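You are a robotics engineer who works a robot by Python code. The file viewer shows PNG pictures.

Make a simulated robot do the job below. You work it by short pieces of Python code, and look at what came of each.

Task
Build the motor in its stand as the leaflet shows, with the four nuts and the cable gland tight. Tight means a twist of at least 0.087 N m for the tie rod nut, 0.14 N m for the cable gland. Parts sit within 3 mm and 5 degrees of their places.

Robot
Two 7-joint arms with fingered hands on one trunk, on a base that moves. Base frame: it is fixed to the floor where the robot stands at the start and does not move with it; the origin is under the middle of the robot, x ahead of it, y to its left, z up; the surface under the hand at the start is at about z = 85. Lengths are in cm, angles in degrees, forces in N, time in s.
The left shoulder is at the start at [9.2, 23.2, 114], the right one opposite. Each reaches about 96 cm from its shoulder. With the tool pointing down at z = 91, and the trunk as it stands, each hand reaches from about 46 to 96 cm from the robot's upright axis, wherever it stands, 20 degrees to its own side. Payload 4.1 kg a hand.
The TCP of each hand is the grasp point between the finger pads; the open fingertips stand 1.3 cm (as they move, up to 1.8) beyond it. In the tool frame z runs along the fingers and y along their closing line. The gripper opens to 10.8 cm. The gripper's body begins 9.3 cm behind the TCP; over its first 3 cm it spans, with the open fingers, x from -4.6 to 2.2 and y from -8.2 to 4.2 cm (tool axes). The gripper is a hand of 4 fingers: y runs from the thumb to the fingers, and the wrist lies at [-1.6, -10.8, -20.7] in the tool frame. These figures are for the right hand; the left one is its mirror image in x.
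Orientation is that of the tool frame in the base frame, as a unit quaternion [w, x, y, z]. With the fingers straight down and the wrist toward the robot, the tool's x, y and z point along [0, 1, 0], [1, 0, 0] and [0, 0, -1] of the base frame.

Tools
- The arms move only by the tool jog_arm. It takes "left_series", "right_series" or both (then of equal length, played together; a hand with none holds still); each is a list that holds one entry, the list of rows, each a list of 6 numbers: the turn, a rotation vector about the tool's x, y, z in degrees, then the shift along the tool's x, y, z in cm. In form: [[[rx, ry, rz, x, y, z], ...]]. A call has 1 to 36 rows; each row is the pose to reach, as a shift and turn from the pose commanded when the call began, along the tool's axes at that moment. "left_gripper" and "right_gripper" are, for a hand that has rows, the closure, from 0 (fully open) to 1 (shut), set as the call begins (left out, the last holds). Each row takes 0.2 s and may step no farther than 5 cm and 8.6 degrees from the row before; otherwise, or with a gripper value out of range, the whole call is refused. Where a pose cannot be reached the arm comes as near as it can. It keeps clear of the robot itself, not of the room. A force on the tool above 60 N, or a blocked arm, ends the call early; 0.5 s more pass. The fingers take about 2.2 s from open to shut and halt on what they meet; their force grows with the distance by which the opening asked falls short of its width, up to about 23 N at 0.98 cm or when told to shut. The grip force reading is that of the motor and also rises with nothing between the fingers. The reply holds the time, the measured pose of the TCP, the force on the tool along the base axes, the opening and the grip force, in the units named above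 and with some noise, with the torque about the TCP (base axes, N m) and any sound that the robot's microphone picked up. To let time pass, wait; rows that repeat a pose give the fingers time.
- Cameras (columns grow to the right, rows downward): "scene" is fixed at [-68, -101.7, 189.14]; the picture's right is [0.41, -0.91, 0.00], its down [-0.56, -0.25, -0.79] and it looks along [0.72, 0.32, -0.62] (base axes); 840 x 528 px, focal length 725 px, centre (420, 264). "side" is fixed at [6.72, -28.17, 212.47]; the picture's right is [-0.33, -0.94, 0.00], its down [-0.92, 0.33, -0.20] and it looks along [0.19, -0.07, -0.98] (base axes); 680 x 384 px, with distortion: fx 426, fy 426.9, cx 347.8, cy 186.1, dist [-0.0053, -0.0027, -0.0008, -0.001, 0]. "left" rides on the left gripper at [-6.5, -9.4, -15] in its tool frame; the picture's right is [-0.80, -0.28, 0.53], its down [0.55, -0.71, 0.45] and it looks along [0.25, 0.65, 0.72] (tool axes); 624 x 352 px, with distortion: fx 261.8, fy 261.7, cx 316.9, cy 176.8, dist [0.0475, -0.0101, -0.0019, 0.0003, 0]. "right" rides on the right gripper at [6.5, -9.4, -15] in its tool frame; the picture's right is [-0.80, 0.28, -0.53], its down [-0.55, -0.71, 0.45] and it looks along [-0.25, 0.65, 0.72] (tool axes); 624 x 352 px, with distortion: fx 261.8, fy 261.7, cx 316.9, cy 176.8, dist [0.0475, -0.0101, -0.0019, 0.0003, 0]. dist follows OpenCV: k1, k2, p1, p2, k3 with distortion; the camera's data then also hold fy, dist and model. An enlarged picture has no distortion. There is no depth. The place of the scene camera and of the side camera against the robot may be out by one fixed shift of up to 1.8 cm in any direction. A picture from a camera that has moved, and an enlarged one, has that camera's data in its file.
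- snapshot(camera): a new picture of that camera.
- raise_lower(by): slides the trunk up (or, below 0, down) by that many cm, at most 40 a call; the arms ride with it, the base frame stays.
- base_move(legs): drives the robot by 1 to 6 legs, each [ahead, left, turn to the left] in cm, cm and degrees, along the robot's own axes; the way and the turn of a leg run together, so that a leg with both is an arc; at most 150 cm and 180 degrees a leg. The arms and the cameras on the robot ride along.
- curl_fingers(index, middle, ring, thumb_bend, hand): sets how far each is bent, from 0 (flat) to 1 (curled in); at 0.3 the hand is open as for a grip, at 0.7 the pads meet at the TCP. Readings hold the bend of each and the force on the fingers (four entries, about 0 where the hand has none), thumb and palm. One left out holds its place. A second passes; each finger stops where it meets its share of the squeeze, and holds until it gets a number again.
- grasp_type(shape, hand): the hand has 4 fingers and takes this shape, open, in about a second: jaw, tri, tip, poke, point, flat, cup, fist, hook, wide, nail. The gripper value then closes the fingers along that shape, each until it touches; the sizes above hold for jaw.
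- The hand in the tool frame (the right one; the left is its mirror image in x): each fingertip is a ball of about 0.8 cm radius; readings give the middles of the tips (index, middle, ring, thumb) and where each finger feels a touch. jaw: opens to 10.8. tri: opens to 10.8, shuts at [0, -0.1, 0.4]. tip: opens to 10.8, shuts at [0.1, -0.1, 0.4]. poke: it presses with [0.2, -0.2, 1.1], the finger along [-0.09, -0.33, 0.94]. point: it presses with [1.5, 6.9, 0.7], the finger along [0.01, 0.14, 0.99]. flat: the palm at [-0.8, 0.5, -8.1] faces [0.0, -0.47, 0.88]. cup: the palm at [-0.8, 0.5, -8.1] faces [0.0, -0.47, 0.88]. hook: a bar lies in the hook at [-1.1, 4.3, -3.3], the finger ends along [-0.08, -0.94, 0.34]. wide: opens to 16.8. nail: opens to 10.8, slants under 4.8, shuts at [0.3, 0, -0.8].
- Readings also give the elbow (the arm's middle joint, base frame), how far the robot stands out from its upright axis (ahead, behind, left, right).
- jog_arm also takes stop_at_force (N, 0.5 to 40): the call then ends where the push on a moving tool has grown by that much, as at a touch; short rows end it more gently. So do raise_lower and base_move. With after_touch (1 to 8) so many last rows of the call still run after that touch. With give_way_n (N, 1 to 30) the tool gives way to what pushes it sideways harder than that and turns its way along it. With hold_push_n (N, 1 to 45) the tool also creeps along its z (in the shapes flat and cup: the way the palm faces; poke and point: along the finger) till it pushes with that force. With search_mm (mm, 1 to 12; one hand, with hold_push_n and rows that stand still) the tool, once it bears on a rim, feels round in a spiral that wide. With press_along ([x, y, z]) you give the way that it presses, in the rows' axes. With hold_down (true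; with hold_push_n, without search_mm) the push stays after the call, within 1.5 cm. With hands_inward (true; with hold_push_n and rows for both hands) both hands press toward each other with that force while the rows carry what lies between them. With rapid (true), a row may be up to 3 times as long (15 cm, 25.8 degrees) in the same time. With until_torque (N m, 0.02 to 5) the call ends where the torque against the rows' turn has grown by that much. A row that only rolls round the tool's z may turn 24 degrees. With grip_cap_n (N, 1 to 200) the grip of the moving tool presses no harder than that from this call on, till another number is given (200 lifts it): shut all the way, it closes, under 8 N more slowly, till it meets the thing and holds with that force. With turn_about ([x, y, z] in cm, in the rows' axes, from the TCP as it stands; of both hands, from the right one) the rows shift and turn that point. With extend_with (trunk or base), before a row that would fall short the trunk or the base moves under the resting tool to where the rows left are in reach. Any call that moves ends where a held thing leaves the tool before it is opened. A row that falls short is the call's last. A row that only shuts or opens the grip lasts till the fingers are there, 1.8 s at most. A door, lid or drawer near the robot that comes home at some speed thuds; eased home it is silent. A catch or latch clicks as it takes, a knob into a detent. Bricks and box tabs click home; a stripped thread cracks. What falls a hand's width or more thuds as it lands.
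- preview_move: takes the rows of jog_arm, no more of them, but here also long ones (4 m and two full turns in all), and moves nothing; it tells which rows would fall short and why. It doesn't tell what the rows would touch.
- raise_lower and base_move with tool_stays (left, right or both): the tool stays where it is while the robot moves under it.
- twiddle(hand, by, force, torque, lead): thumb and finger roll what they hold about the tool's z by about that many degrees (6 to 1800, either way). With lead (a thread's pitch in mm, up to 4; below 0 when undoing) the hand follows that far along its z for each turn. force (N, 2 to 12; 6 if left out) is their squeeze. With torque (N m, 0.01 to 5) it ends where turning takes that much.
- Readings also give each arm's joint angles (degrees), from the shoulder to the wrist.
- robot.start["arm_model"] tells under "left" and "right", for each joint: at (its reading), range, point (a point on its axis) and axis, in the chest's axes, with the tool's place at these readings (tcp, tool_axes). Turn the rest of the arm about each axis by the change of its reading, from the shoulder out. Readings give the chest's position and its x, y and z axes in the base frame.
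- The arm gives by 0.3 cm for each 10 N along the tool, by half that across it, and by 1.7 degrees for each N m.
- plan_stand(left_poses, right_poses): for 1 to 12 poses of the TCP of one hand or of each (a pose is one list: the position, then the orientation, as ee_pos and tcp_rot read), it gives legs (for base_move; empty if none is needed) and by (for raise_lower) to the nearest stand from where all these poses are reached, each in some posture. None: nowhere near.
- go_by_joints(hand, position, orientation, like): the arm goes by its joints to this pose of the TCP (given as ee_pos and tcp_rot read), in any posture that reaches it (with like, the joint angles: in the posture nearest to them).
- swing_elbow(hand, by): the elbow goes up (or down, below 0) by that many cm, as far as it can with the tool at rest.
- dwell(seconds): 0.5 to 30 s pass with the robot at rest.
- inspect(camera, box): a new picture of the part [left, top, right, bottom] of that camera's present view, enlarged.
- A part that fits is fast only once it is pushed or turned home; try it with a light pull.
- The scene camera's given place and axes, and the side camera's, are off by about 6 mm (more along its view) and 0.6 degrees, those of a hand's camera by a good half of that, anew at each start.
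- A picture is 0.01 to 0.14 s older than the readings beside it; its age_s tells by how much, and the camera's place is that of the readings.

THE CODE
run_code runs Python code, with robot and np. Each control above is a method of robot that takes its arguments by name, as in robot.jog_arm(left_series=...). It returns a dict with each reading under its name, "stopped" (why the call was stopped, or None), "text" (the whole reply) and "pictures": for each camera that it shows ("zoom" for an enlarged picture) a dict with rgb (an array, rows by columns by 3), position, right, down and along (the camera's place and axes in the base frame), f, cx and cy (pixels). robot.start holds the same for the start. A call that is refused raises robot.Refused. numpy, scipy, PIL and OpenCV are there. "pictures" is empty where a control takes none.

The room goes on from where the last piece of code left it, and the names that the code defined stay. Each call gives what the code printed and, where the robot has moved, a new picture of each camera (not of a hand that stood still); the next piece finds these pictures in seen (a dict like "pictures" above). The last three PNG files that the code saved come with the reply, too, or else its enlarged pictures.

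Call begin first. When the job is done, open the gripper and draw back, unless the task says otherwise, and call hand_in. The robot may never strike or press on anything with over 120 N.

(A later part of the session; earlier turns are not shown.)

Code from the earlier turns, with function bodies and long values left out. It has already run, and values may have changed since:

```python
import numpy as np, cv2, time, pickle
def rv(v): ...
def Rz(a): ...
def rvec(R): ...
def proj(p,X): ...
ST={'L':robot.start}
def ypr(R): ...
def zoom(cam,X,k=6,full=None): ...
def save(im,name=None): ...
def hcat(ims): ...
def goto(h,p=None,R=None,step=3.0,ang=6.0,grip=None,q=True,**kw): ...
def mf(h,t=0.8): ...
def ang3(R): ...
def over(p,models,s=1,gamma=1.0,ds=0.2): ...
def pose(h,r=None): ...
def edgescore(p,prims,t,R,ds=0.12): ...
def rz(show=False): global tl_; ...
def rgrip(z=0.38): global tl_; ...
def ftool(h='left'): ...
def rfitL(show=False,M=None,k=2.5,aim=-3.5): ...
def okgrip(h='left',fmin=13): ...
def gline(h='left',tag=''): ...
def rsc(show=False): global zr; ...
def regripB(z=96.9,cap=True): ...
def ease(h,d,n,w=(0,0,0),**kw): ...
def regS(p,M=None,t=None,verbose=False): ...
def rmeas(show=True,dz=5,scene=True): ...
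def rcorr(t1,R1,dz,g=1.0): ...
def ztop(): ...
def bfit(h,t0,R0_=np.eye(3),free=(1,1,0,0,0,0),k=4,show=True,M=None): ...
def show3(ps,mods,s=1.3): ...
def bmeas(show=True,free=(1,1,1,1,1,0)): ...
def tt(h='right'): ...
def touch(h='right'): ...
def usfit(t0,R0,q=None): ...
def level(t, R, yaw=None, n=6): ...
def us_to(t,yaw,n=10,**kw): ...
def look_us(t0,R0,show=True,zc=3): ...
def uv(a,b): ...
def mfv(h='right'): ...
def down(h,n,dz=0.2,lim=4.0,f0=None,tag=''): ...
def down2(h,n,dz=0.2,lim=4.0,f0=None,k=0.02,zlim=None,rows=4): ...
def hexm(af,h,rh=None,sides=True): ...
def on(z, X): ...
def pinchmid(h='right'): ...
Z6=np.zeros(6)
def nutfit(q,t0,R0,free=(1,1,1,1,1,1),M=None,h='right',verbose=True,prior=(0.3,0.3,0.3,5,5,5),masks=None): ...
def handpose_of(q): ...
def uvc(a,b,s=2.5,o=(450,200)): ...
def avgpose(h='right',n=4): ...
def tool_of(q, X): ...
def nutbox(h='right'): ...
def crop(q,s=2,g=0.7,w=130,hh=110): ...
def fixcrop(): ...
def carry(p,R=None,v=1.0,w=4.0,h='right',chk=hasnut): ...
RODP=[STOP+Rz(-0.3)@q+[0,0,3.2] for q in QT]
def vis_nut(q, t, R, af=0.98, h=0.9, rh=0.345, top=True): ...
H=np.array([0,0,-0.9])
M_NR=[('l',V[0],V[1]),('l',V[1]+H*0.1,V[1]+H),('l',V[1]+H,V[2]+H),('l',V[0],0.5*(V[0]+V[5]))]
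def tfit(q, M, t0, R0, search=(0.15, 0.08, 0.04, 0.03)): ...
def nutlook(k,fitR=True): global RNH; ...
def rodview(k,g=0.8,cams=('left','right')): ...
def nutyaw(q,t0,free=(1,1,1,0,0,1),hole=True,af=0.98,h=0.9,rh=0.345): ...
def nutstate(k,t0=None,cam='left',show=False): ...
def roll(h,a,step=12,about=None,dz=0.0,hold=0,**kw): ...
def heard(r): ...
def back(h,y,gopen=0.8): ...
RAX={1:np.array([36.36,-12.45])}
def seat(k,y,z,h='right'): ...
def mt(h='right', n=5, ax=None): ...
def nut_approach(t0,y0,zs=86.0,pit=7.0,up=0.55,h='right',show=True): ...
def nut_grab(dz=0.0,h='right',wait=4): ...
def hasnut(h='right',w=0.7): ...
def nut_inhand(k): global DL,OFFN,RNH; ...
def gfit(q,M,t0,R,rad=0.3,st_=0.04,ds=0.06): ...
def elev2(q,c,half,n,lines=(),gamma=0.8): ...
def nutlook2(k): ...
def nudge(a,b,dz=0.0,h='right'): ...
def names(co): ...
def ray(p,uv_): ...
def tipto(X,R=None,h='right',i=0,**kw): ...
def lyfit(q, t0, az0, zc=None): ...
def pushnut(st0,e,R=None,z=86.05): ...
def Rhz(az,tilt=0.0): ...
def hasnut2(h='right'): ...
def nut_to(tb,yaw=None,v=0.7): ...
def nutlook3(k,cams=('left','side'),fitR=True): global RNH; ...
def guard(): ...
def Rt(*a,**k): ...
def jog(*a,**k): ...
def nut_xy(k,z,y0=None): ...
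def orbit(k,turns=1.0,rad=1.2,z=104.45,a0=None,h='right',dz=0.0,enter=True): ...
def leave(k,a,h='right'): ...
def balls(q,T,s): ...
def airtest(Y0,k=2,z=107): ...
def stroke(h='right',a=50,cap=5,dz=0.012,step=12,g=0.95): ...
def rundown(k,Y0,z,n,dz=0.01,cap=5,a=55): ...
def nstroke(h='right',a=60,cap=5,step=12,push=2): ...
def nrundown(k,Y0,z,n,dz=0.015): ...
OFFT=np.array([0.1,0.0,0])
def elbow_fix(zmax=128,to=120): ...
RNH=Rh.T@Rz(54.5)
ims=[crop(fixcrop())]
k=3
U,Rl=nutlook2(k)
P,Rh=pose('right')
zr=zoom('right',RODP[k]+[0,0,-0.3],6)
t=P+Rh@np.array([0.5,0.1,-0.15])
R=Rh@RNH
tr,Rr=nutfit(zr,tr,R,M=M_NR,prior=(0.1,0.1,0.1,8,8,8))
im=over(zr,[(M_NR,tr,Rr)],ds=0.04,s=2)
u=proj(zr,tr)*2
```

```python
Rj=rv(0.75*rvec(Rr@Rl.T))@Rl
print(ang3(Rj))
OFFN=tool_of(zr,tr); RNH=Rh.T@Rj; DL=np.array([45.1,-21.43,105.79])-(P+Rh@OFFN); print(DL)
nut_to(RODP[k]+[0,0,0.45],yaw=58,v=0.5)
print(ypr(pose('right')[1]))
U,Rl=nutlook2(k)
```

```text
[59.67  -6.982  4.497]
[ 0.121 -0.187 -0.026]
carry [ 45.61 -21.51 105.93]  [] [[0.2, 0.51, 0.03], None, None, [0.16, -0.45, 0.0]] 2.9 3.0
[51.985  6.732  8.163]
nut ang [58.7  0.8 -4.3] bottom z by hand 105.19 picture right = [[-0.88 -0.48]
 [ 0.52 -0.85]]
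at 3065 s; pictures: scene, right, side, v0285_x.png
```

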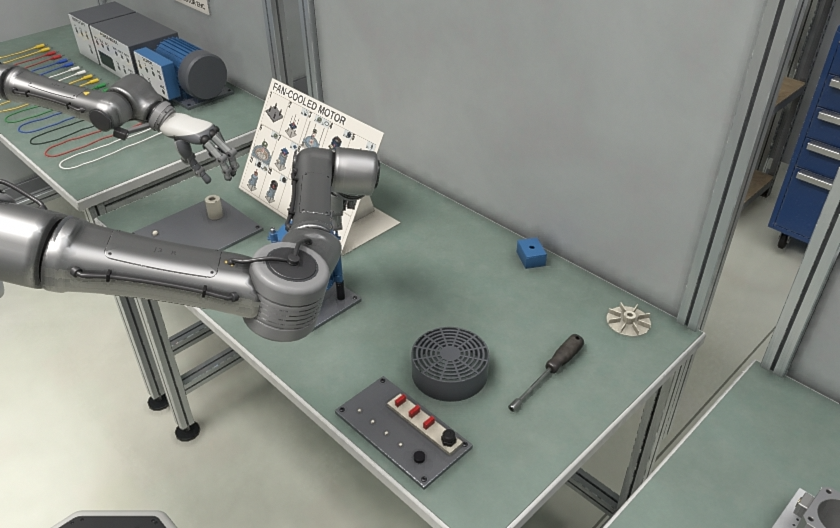

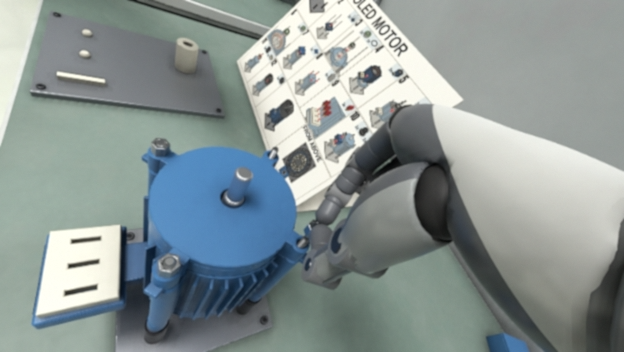

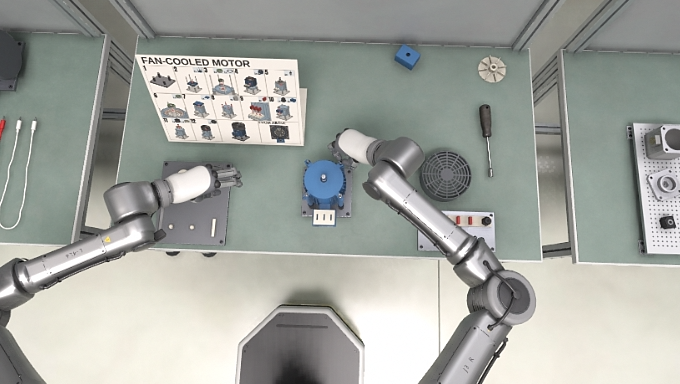

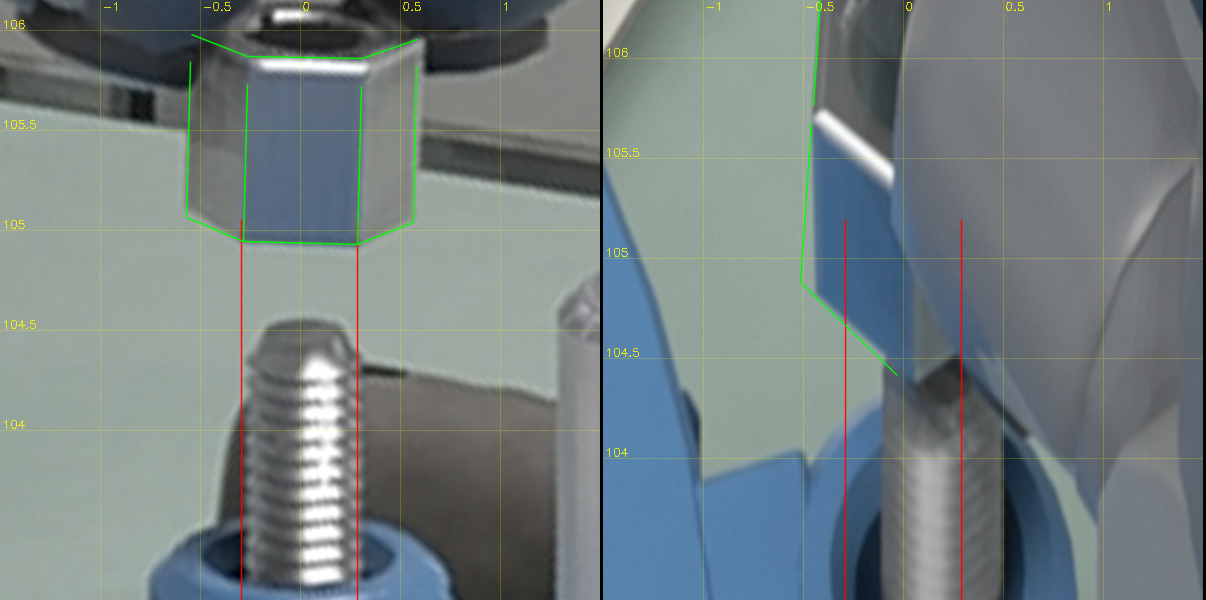

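```python
def nutlook4(k):
    P,Rh=pose('right'); t=P+Rh@OFFN; R=Rh@RNH
    zl=zoom('left',RODP[k]+[0,0,0.3],6); zr=zoom('right',RODP[k]+[0,0,-0.3],6)
    Mv=vis_nut(zl,t,R)+[('c',np.zeros(3),0.345)]
    tl=gfit(zl,Mv,t+DL,R,rad=0.3,st_=0.05); tl,Rl=nutfit(zl,tl,R,M=Mv,prior=(0.1,0.1,0.1,2,2,2),verbose=False)
    tr=gfit(zr,M_NR,t,R,rad=0.08,st_=0.02); tr,Rr=nutfit(zr,tr,R,M=M_NR,prior=(0.1,0.1,0.1,2,2,2),verbose=False); ims=[]; U=[]
    for q,tn_,R_ in ((zl,tl,Rl),(zr,tr,Rr)):
        bot=tn_+R_@H; d=q['position']-bot; d[2]=0; d/=np.linalg.norm(d); l=np.cross(d,[0,0,1.])
        L=[(bot+s*l,bot+s*l+[0,0,-2.0],(255,0,0)) for s in (-0.29,0.29)]
        L+=[(tn_+R_@m[1],tn_+R_@m[2],(0,255,0)) for m in (Mv if q is zl else M_NR) if m[0]=='l']
        im,u=elev2(q,bot+[0,0,-0.4],1.5,600,L); ims.append(im); U.append(u[:2])
    print('nut ang',np.round(ang3(Rl),1),np.round(ang3(Rr),1),'bottom z by hand',round((t+R@H)[2],2),'hand',np.round(P,2),'picture right =',np.round(U,2))
    save(hcat(ims)); return np.array(U)
def shiftuv(U,a,b,dz=0.0,n=4):
    d=np.r_[np.linalg.solve(U,[a,b]),dz]; print('shift',np.round(d,2)); P0=pose('right')[0]
    r=ease('right',d,n,ok=True); print(np.round(pose('right')[0]-P0,2),touch('right'),heard(r))
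shiftuv(U,0.02,0.14,-0.3)
U=nutlook4(k)
```

```text
shift [ 0.05 -0.13 -0.3 ]
[ 0.16 -0.24 -0.27] [[0.22, 0.47, 0.16], None, None, [0.27, -0.61, 0.03]] []
nut ang [59.   2.  -2.3] [57.9 -0.4  2.6] bottom z by hand 104.92 hand [ 45.77 -21.75 105.66] picture right = [[-0.88 -0.48]
 [ 0.52 -0.86]]
at 3066 s; pictures: scene, right, side, v0286_x.png
```

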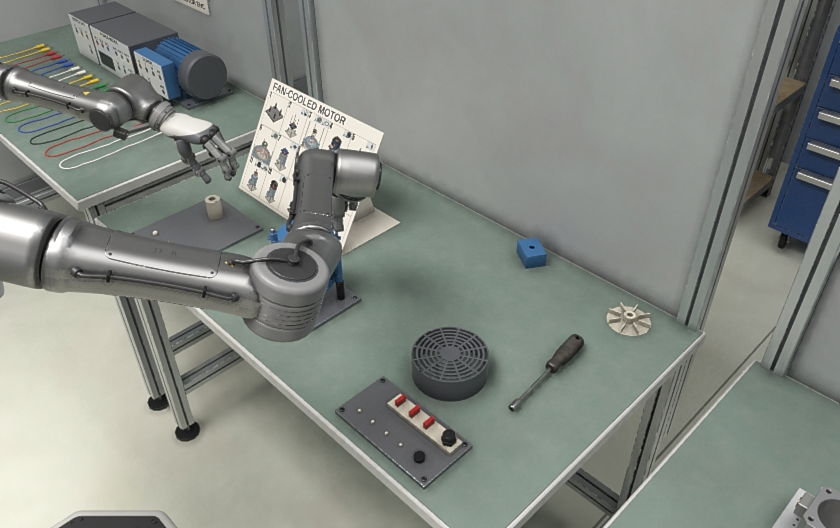

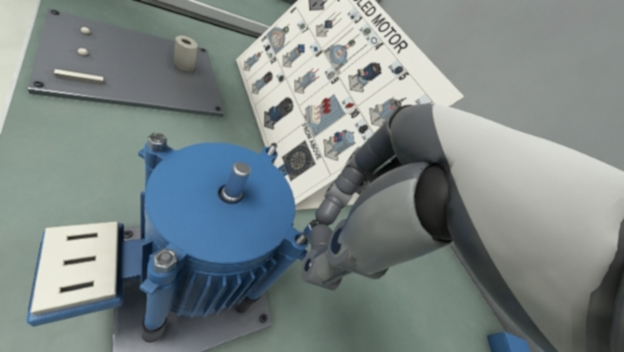

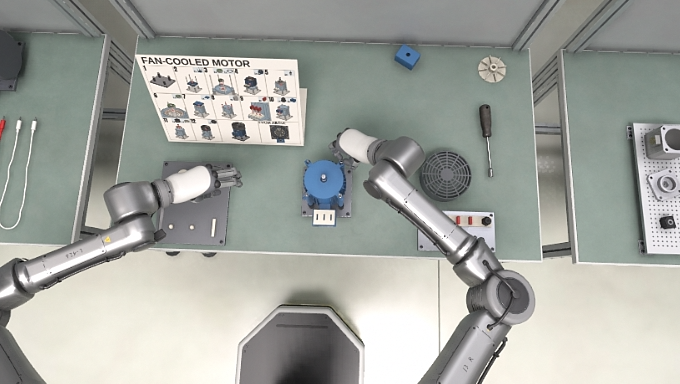

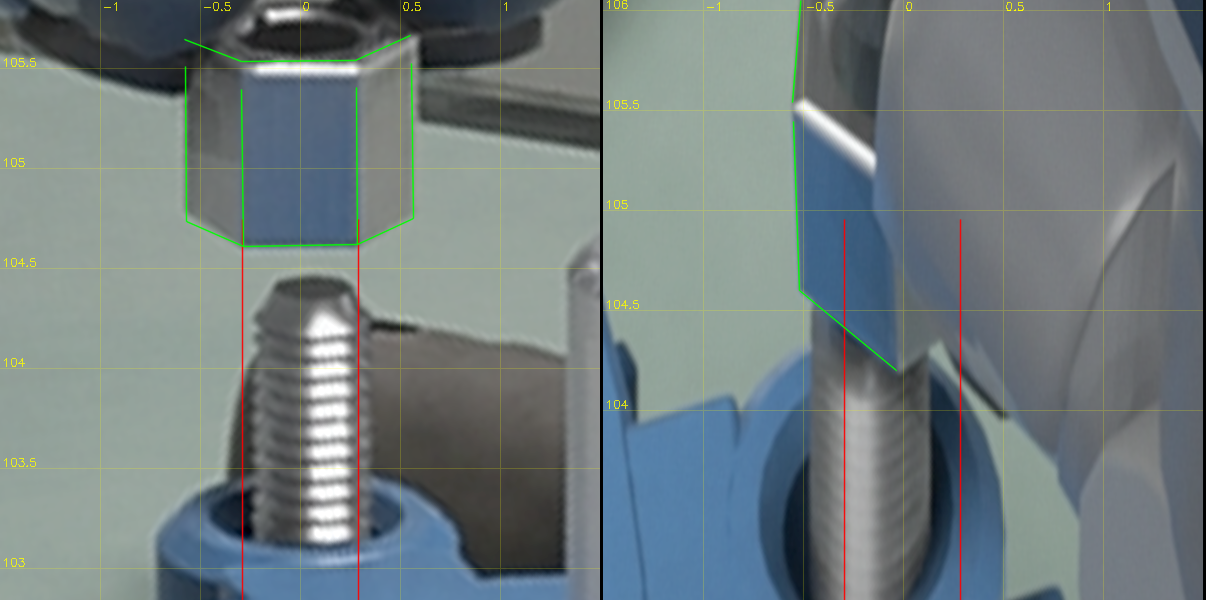

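```python
mf('right',0.5); print(pose('right')[0])
shiftuv(U,0.05,-0.14,0.0,n=5); mf('right',0.6)
U=nutlook4(k)
```

```text
[ 45.762 -21.745 105.67 ]
shift [-0.11  0.1   0.  ]
[-0.2   0.21 -0.03] [[0.19, 0.51, 0.18], None, None, [0.08, -0.59, -0.01]] []
nut ang [58.9  0.9 -2.6] [57.8 -1.1  2.6] bottom z by hand 104.89 hand [ 45.57 -21.53 105.63] picture right = [[-0.88 -0.48]
 [ 0.52 -0.86]]
at 3069 s; pictures: scene, side, v0287_x.png
```

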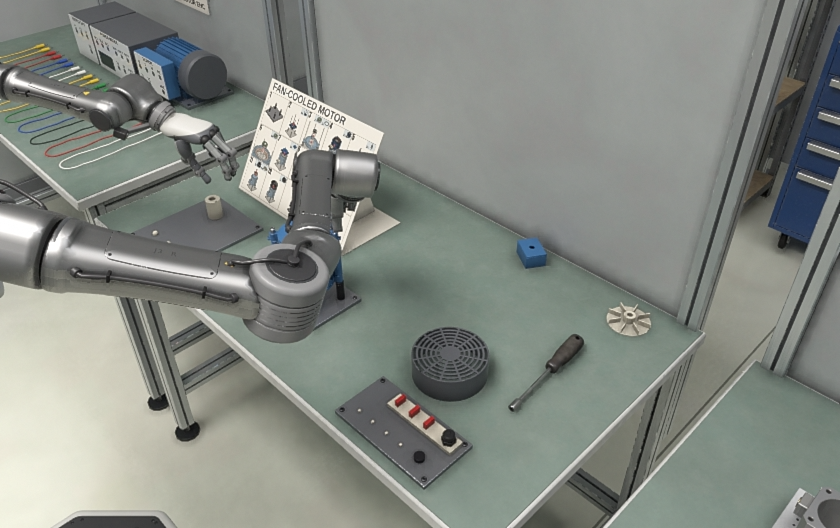

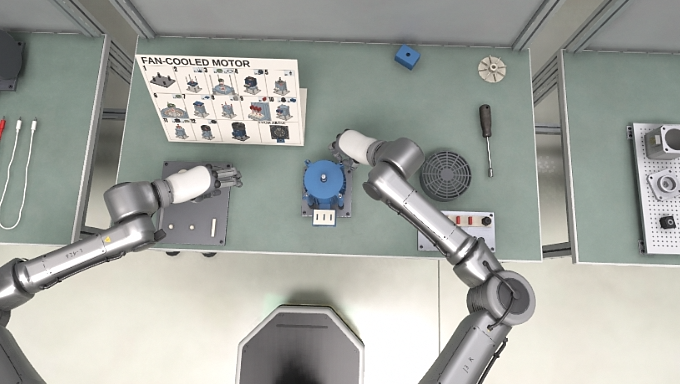

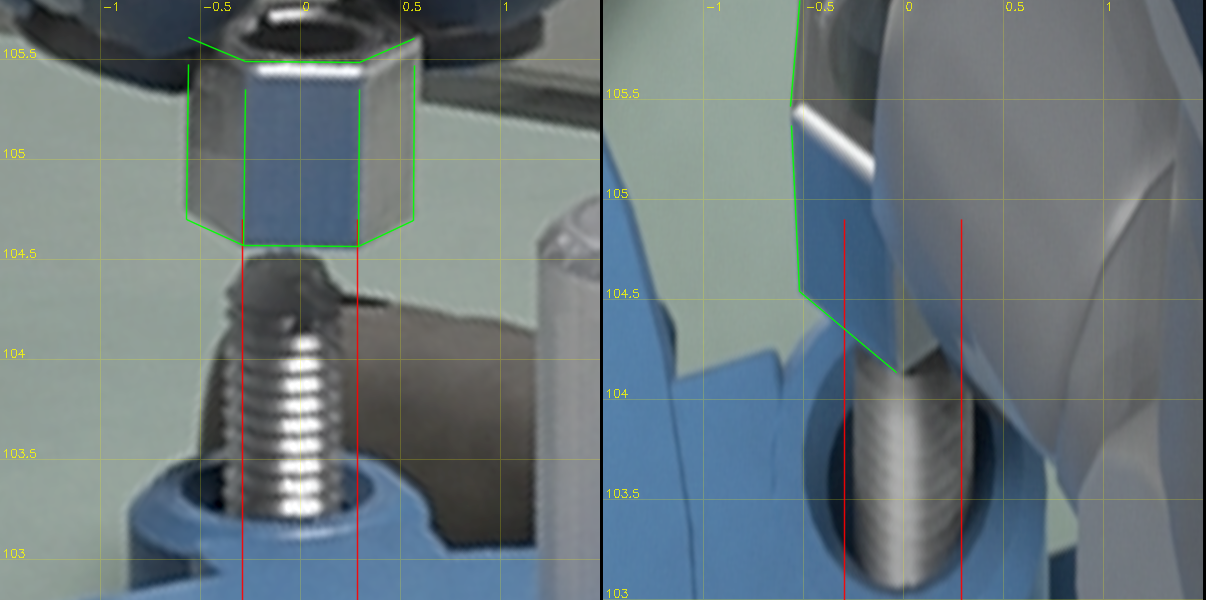

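```python
shiftuv(U,-0.035,0.025,0.0,n=4); mf('right',0.6)
U=nutlook4(k)
```

```text
shift [ 0.04 -0.    0.  ]
[ 0.1   0.09 -0.08] [[0.23, 0.56, 0.08], None, None, [0.12, -0.45, 0.01]] []
nut ang [58.7 -0.5 -4.1] [57.9 -2.4  1.4] bottom z by hand 104.82 hand [ 45.67 -21.45 105.56] picture right = [[-0.88 -0.48]
 [ 0.52 -0.86]]
at 3071 s; pictures: scene, side, v0288_x.png
```

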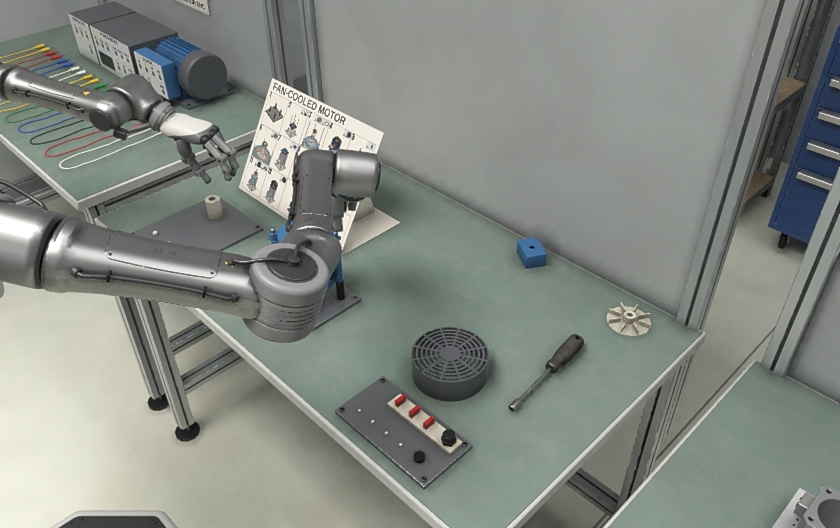

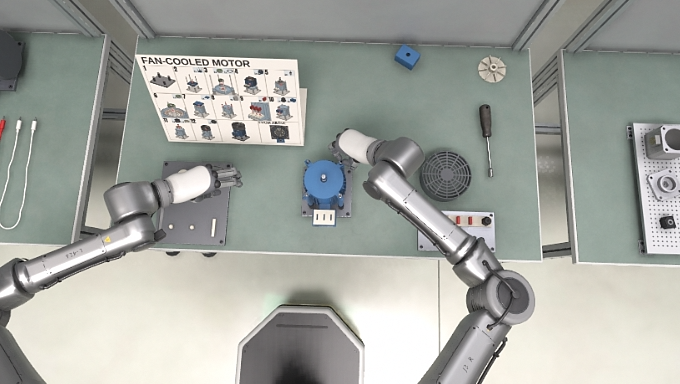

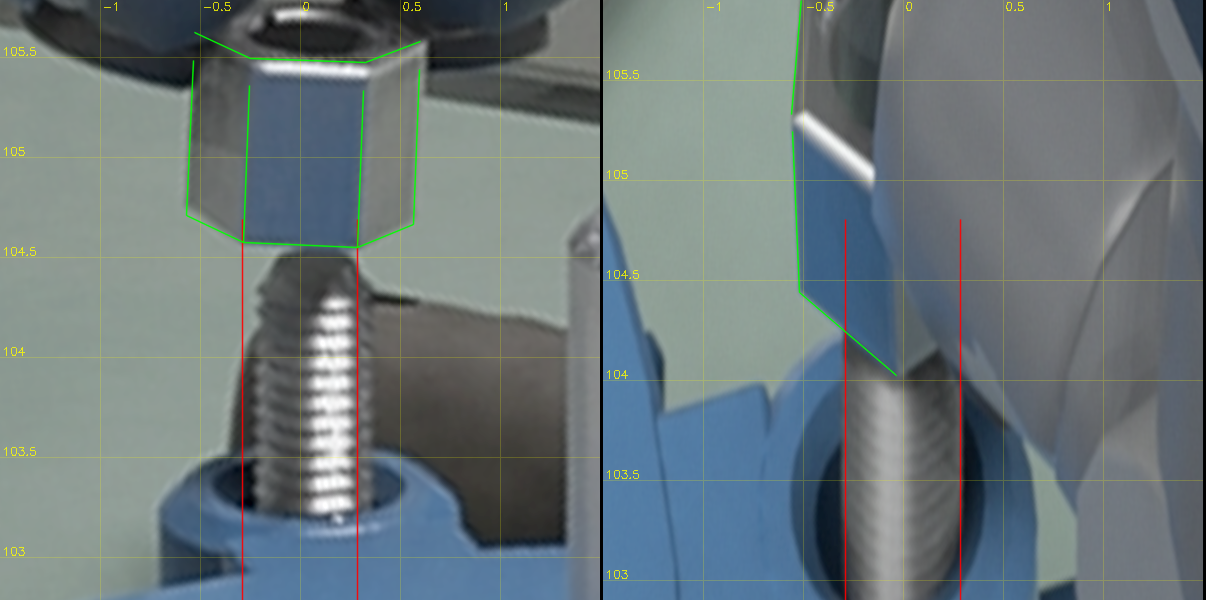

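```python
def redo(U,a,b,up=0.6,dn=0.6):
    d=np.r_[np.linalg.solve(U,[a,b]),up]; P0=pose('right')[0]
    ease('right',d,4,ok=True); r=ease('right',[0,0,-dn],5,ok=True); mf('right',0.5); print('cmd',np.round(d,2),'got',np.round(pose('right')[0]-P0,2),touch('right'),heard(r))
redo(U,0.075,0.0,0.7,0.6)
U=nutlook4(k)
```

```text
cmd [-0.06 -0.04  0.7 ] got [-0.11 -0.17  0.04] [[0.26, 0.55, 0.11], None, None, [0.15, -0.53, 0.04]] []
nut ang [59.2 -1.  -3.7] [57.7 -3.   1.8] bottom z by hand 104.86 hand [ 45.56 -21.62 105.6 ] picture right = [[-0.88 -0.48]
 [ 0.52 -0.86]]
at 3074 s; pictures: scene, side, v0289_x.png
```

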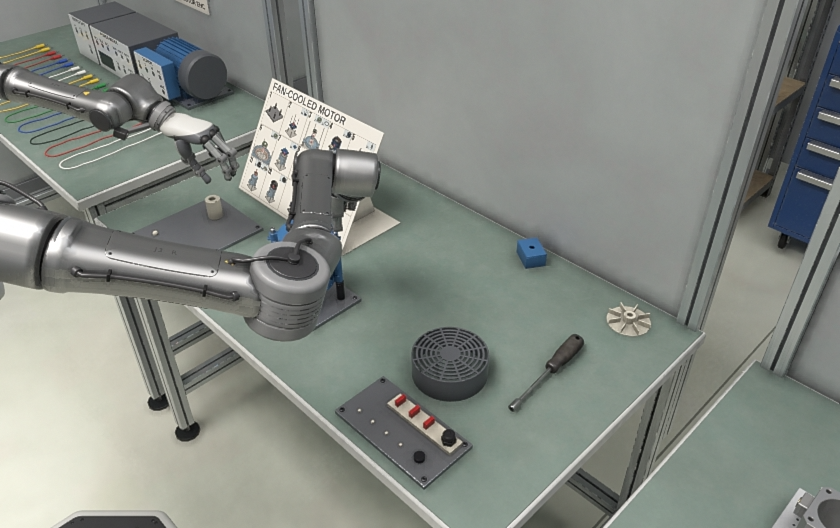

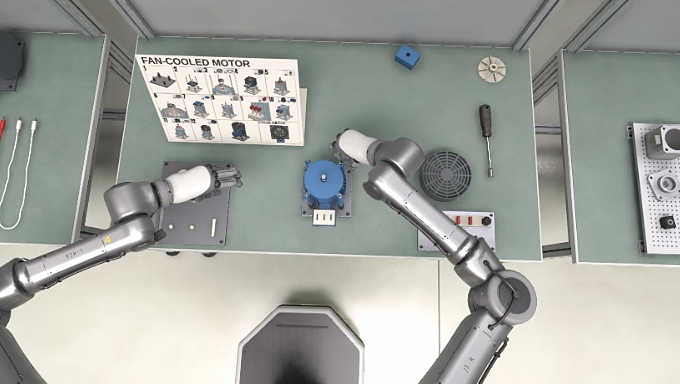

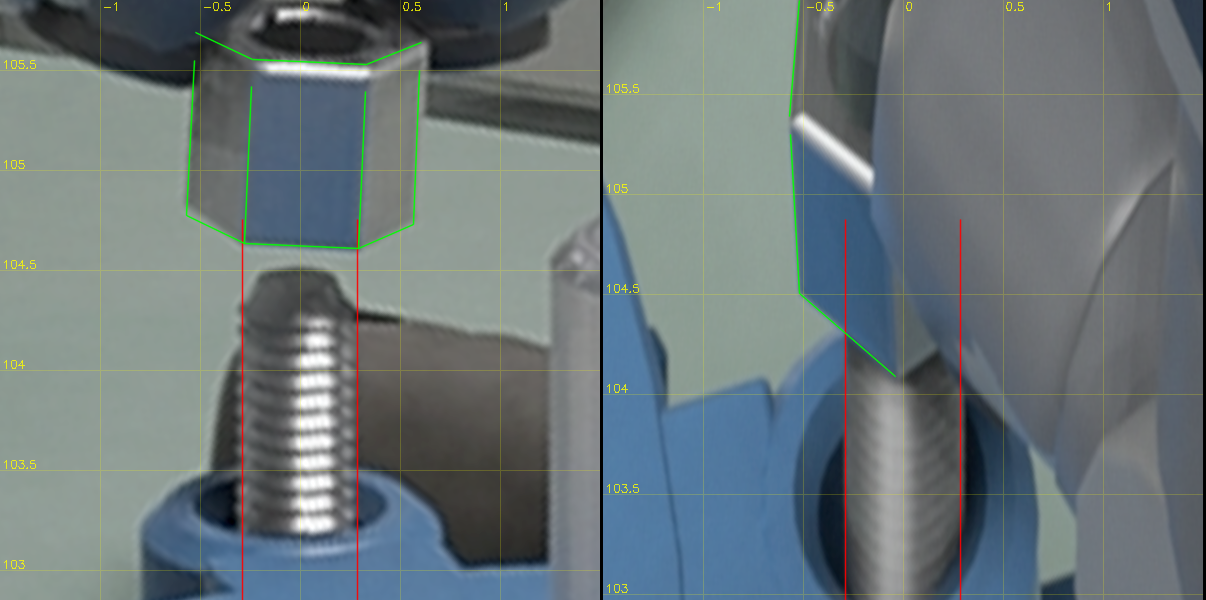

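```python
P0=pose('right')[0]
r=ease('right',[0,0,-0.85],6,ok=True); mf('right',0.5); print(np.round(pose('right')[0]-P0,2),touch('right'),heard(r),r['stopped']); gline('right')
U=nutlook4(k)
```

```text
[-0.05  0.09 -0.95] [[0.14, 0.55, 0.13], None, None, [0.18, -0.5, -0.03]] [] None
 Ftool [0.  0.3 0.2] [3.0, 0.0, 0.1, 0.0, 2.5, 0.0] [[0.36, 0.93, -0.68], [-0.91, -0.37, -5.81], [0.23, -1.05, -0.97]] g 2.7 
nut ang [58.7  2.  -1.6] [58.6  0.3  4.5] bottom z by hand 103.91 hand [ 45.51 -21.53 104.65] picture right = [[-0.88 -0.48]
 [ 0.51 -0.86]]
at 3077 s; pictures: scene, right, side, v0290_x.png
```

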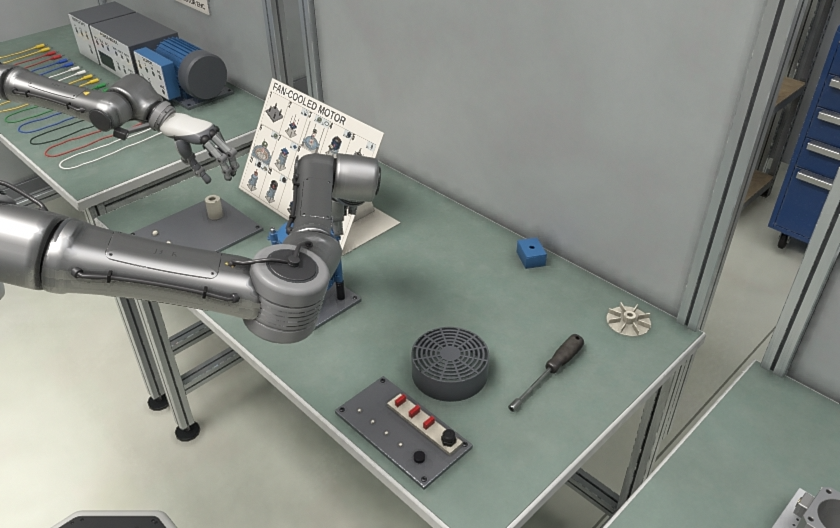

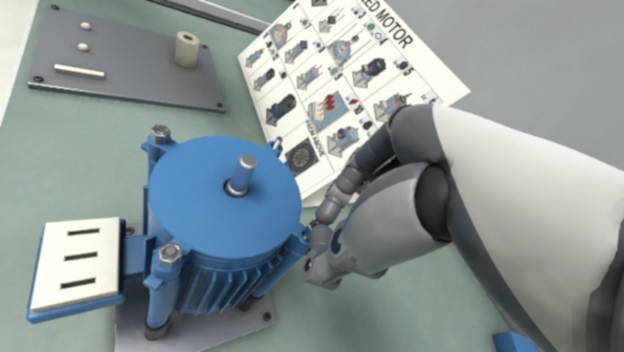

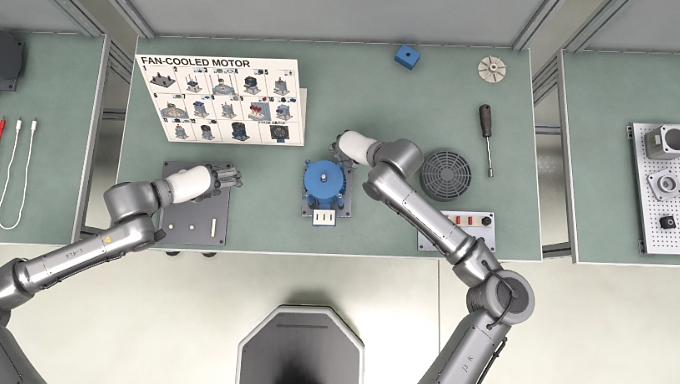

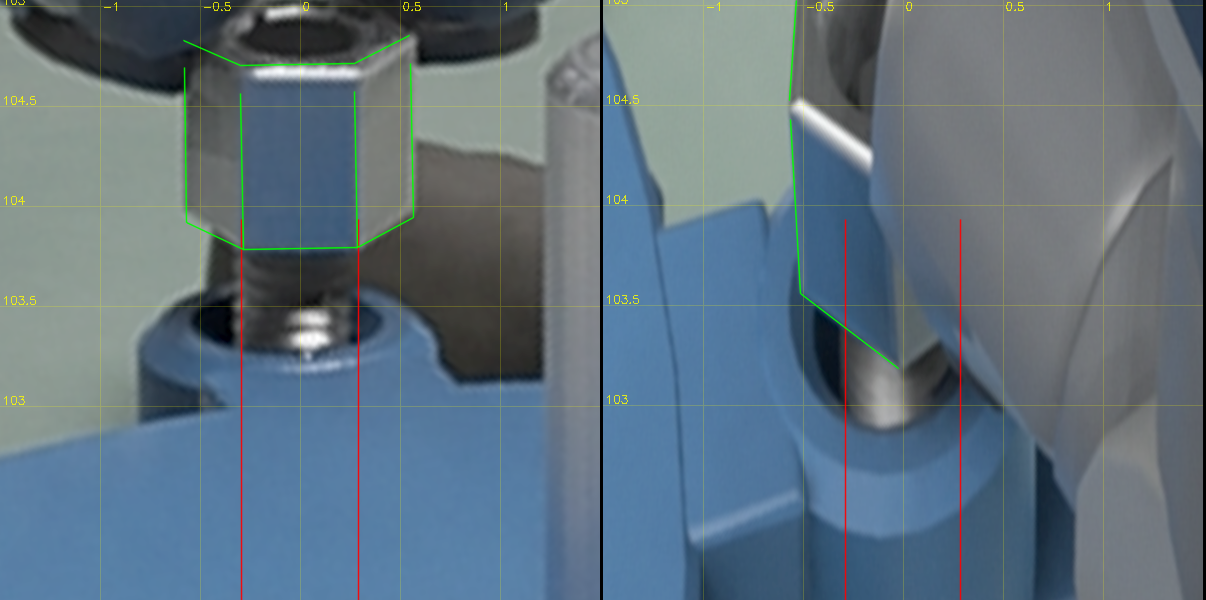

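```python
jog('right',[Z6]*4,grip=0.84,ok=True); print(touch('right'),heard(ST['L']) if False else '')
ease('right',[0,0,1.5],4,ok=True)
Rg=Rt(60); goto('right',np.r_[RODP[3][:2],106.4]-Rg@OFFT,Rg,step=1); mf('right',0.5)
t,y=nut_xy(3,104.75); RAX[3]=t[:2]
q=zoom('right',t,6); sc,t2,y2,Mv,R=nutyaw(q,t,free=(1,1,0,0,0,1),hole=False,af=1.0); save(over(q,[(Mv,t2,R)],ds=0.05,s=1.3))
print(ST['L']['right_joint angles'],ST['L']['right_elbow'])
```

```text
[[0.14, 0.55, 0.13], None, None, [0.18, -0.5, -0.03]] 
nut 3 [ 45.23 -21.26 104.75] 0.8
[58.1, 51.8, -59.1, 97.5, 79.7, -52.9, -7.4] [-6.25, -53.92, 128.84]
at 3081 s; pictures: scene, right, side, v0291_x.png
```

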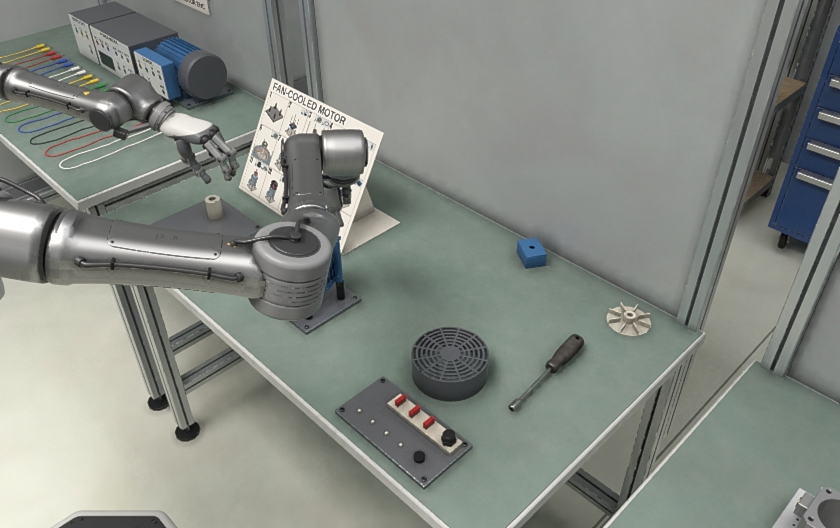

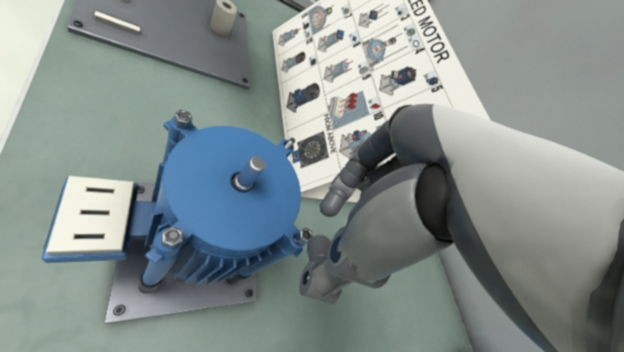

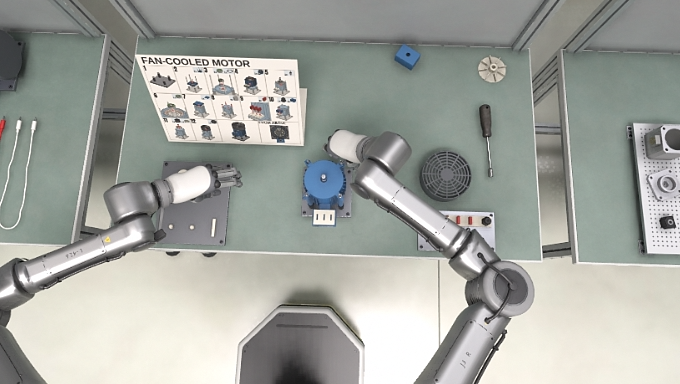

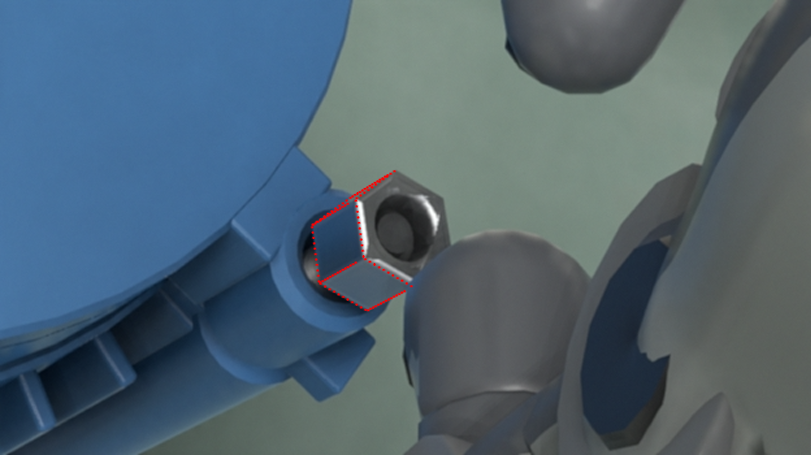

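```python
k=3
seat(k,61,104.52); nstroke(a=30)
jog('right',[Z6]*2,grip=0.86,ok=True)
back('right',91,0.86)
nrundown(k,91,104.52,6)
save(rodview(k)) if False else None
print(ST['L']['right_joint angles'],ST['L']['right_elbow'])
```

```text
61->31 w 0.12 0.14 F0 [-0.4  0.3 -0.9] F [-1.9  2.1 -3. ] Tz 0.00 z 104.54 104.60 8.2 4.4 ([0.03, 0.47, -0.03], [-0.1, -0.47, 0.04])  []
91->31 w 0.26 0.08 F0 [-0.4 -0.  -0.8] F [-1.9  0.2 -2.9] Tz 0.02 z 104.48 104.48 6.0 5.1 ([0.0, 0.49, -0.11], [-0.22, -0.49, -0.06])  []
91->31 w 0.28 0.4 F0 [-0.3  0.3 -0.7] F [-0.9  0.2 -2.2] Tz -0.02 z 104.56 104.57 5.0 4.2 ([-0.02, 0.48, 0.05], [0.03, -0.44, -0.09])  []
91->31 w 0.1 0.26 F0 [ 0.2  0.2 -1.1] F [-0.3  2.2 -3. ] Tz -0.03 z 104.53 104.51 7.5 5.0 ([-0.06, 0.51, -0.01], [0.02, -0.49, -0.13])  []
91->31 w 0.15 0.35 F0 [-0.1 -0.1 -0.7] F [-2.9 -0.  -1.8] Tz 0.01 z 104.44 104.56 5.6 4.8 ([0.08, 0.59, -0.09], [0.02, -0.51, 0.03])  []
91->31 w 0.07 0.15 F0 [-0.5  0.2 -0.8] F [-0.5 -0.3 -1.8] Tz -0.01 z 104.54 104.54 5.9 5.4 ([0.09, 0.59, -0.01], [0.12, -0.46, 0.05])  []
91->31 w 0.16 0.1 F0 [-0.3 -0.7 -0.7] F [-3.2 -0.2 -2. ] Tz 0.01 z 104.58 104.49 4.6 5.3 ([-0.01, 0.65, 0.0], [0.03, -0.5, -0.05])  []
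[62.0, 54.5, -75.7, 104.3, 49.7, -47.1, 44.8] [-6.56, -54.58, 130.88]
at 3138 s; pictures: scene, right, side
```

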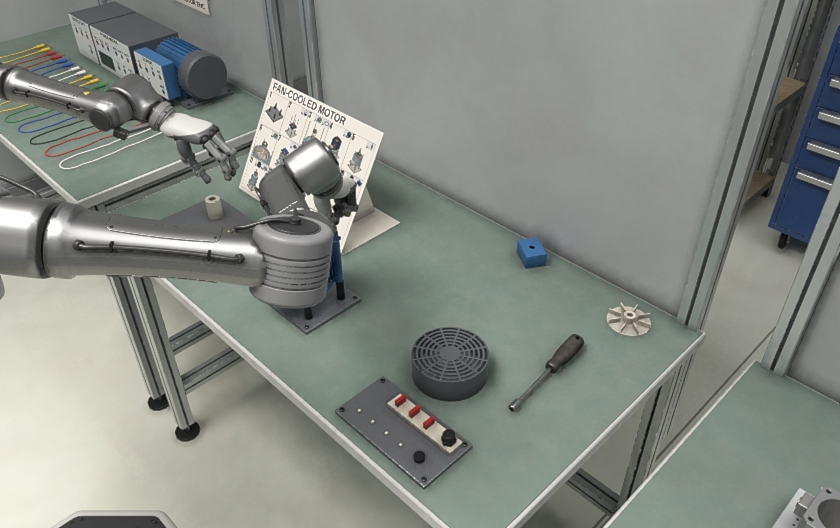

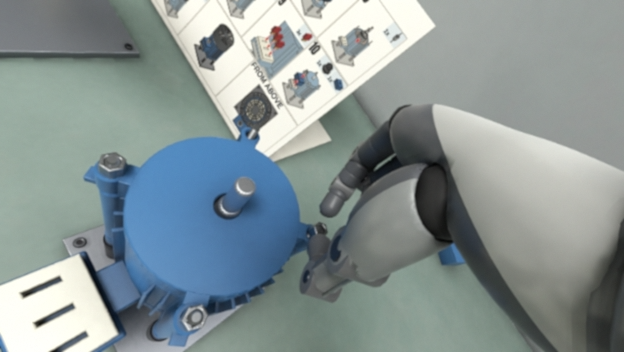

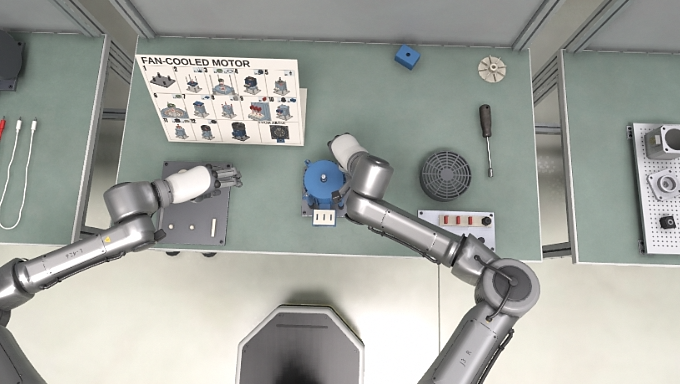

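```python
def nutcheck(k,z):
    ease('right',[0,0,1.6],4,ok=True); elbow_fix()
    Rg=Rt(60); goto('right',np.r_[RODP[k][:2],106.4]-Rg@OFFT,Rg,step=1); mf('right',0.5)
    t,y=nut_xy(k,z)
    q=zoom('right',t,6); sc,t2,y2,Mv,R=nutyaw(q,t,free=(1,1,0,0,0,1),hole=False,af=1.0)
    a=over(q,[(Mv,t2,R)],ds=0.05,s=1.3); u=proj(q,t2)*1.3
    zl=zoom('left',RODP[k],6); b,_=elev2(zl,RODP[k]+[0,0,-0.5],1.2,450)
    save(hcat([a[:450,max(0,int(u[0])-250):int(u[0])+250],b])); return t,y
t,y=nutcheck(3,104.65)
```

```text
elbow 131.94 -> 120.21
nut 3 [ 45.1  -21.33 104.65] 43.3
at 3142 s; pictures: scene, right, side, v0292_x.png
```

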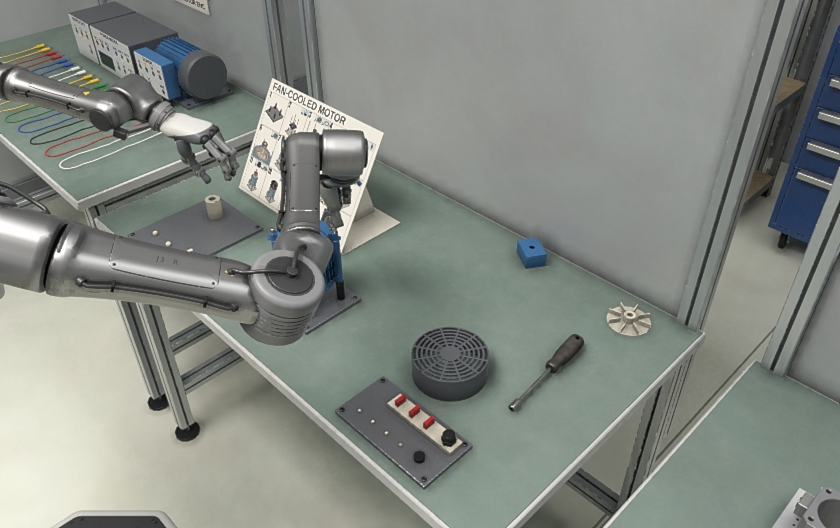

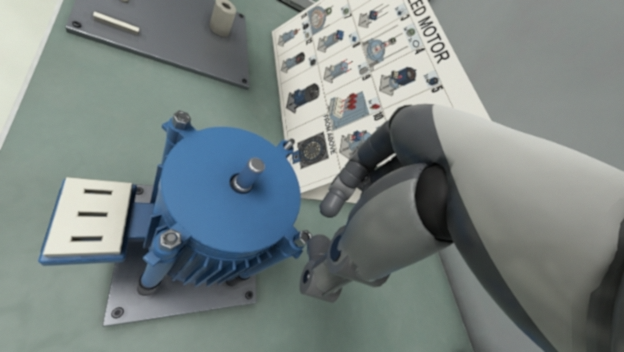

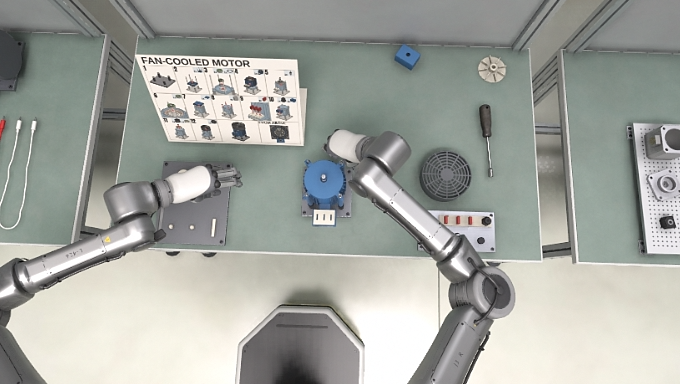

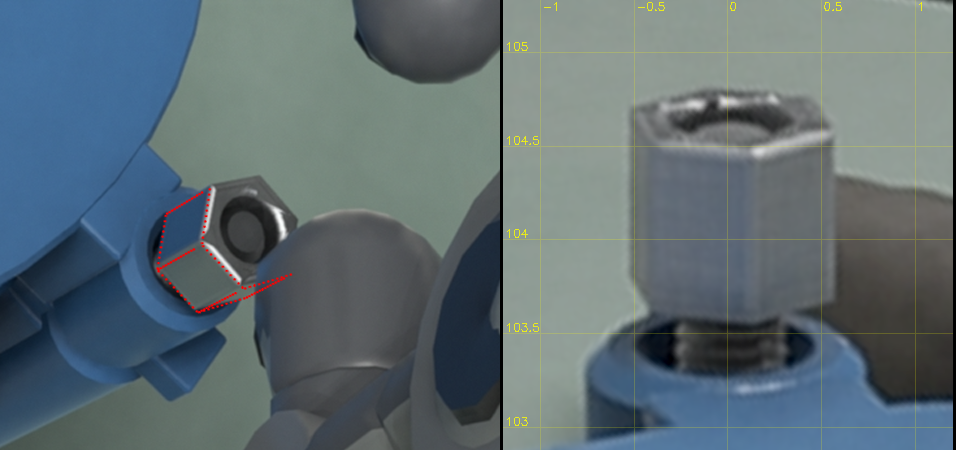

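```python
RAX[3]=np.array([45.16,-21.28])
nrundown(3,101,104.40,7)
t,y=nutcheck(3,104.52)
Y0=y+60 if y<48 else y
nrundown(3,Y0-2,104.28,6)
t,y=nutcheck(3,104.42)
```

```text
101->41 w 0.08 0.05 F0 [-0.5 -0.3 -1.1] F [-1.5 -0.2 -2.8] Tz 0.00 z 104.45 104.48 5.5 6.1 ([-0.09, 0.5, -0.05], [-0.15, -0.49, -0.04])  []
101->41 w 0.11 0.12 F0 [ 0.   0.4 -1.3] F [-1.3  1.7 -2. ] Tz -0.03 z 104.52 104.41 7.0 4.3 ([-0.11, 0.5, -0.03], [-0.01, -0.64, 0.09])  []
101->40 w 0.14 0.0 F0 [-0.1  0.7 -1.3] F [ 1.1  2.1 -2.3] Tz 0.01 z 104.32 104.44 8.2 5.3 ([-0.05, 0.58, -0.03], [-0.12, -0.47, -0.17])  []
101->41 w 0.15 0.1 F0 [-0.4  0.6 -1.1] F [-0.8  0.7 -2.6] Tz 0.04 z 104.29 104.45 6.4 5.8 ([0.01, 0.61, 0.0], [-0.13, -0.34, -0.11])  []
101->41 w 0.2 0.22 F0 [-0.2 -0.3 -0.9] F [-0.9 -0.6 -2.7] Tz 0.00 z 104.40 104.24 4.4 5.1 ([-0.05, 0.73, -0.11], [-0.04, -0.37, -0.1])  []
101->41 w 0.2 0.17 F0 [ 0.2  0.3 -0.7] F [-0.   1.6 -2.4] Tz 0.00 z 104.46 104.46 7.1 3.8 ([-0.1, 0.61, 0.04], [-0.01, -0.4, -0.08])  []
101->41 w 0.0 0.14 F0 [-0.   0.4 -0.8] F [ 0.9  2.  -2.2] Tz 0.02 z 104.40 104.31 8.8 4.7 ([-0.12, 0.61, 0.03], [-0.08, -0.46, 0.0])  []
nut 3 [ 45.19 -21.21 104.52] 49.9
48->-12 w 0.22 0.2 F0 [-0.1 -0.3 -0.6] F [-1.6 -0.  -2.3] Tz -0.02 z 104.33 104.24 6.5 6.0 ([-0.12, 0.55, -0.12], [-0.2, -0.42, -0.06])  []
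48->-12 w 0.3 0.37 F0 [-0.4  0.1 -0.9] F [-2.9 -1.  -2.2] Tz 0.01 z 104.33 104.26 4.3 5.9 ([-0.02, 0.59, -0.11], [0.14, -0.39, -0.01])  []
48->-12 w 0.13 0.05 F0 [-0.5  0.2 -1.3] F [-1.6 -0.1 -2.2] Tz 0.03 z 104.28 104.32 5.8 5.4 ([-0.05, 0.63, -0.03], [-0.13, -0.45, 0.05])  []
48->-12 w 0.17 0.26 F0 [-0.4  0.  -0.8] F [-1.4  0.8 -2.4] Tz 0.01 z 104.22 104.25 6.4 4.7 ([-0.11, 0.62, -0.04], [-0.01, -0.35, -0.03])  []
48->-12 w 0.14 0.13 F0 [-0.6 -0.7 -1.1] F [-3.5 -1.3 -2.1] Tz 0.01 z 104.29 104.26 5.1 5.6 ([0.01, 0.56, -0.1], [0.11, -0.56, -0.11])  []
48->-12 w 0.03 0.0 F0 [ 0.7 -0.  -1.1] F [-1.5 -0.3 -2.6] Tz -0.03 z 104.30 104.34 5.6 4.6 ([-0.07, 0.64, -0.02], [-0.02, -0.37, -0.1])  []
nut 3 [ 45.12 -21.31 104.42] 56.7
at 3257 s; pictures: scene, side, v0293_x.png, v0294_x.png
```

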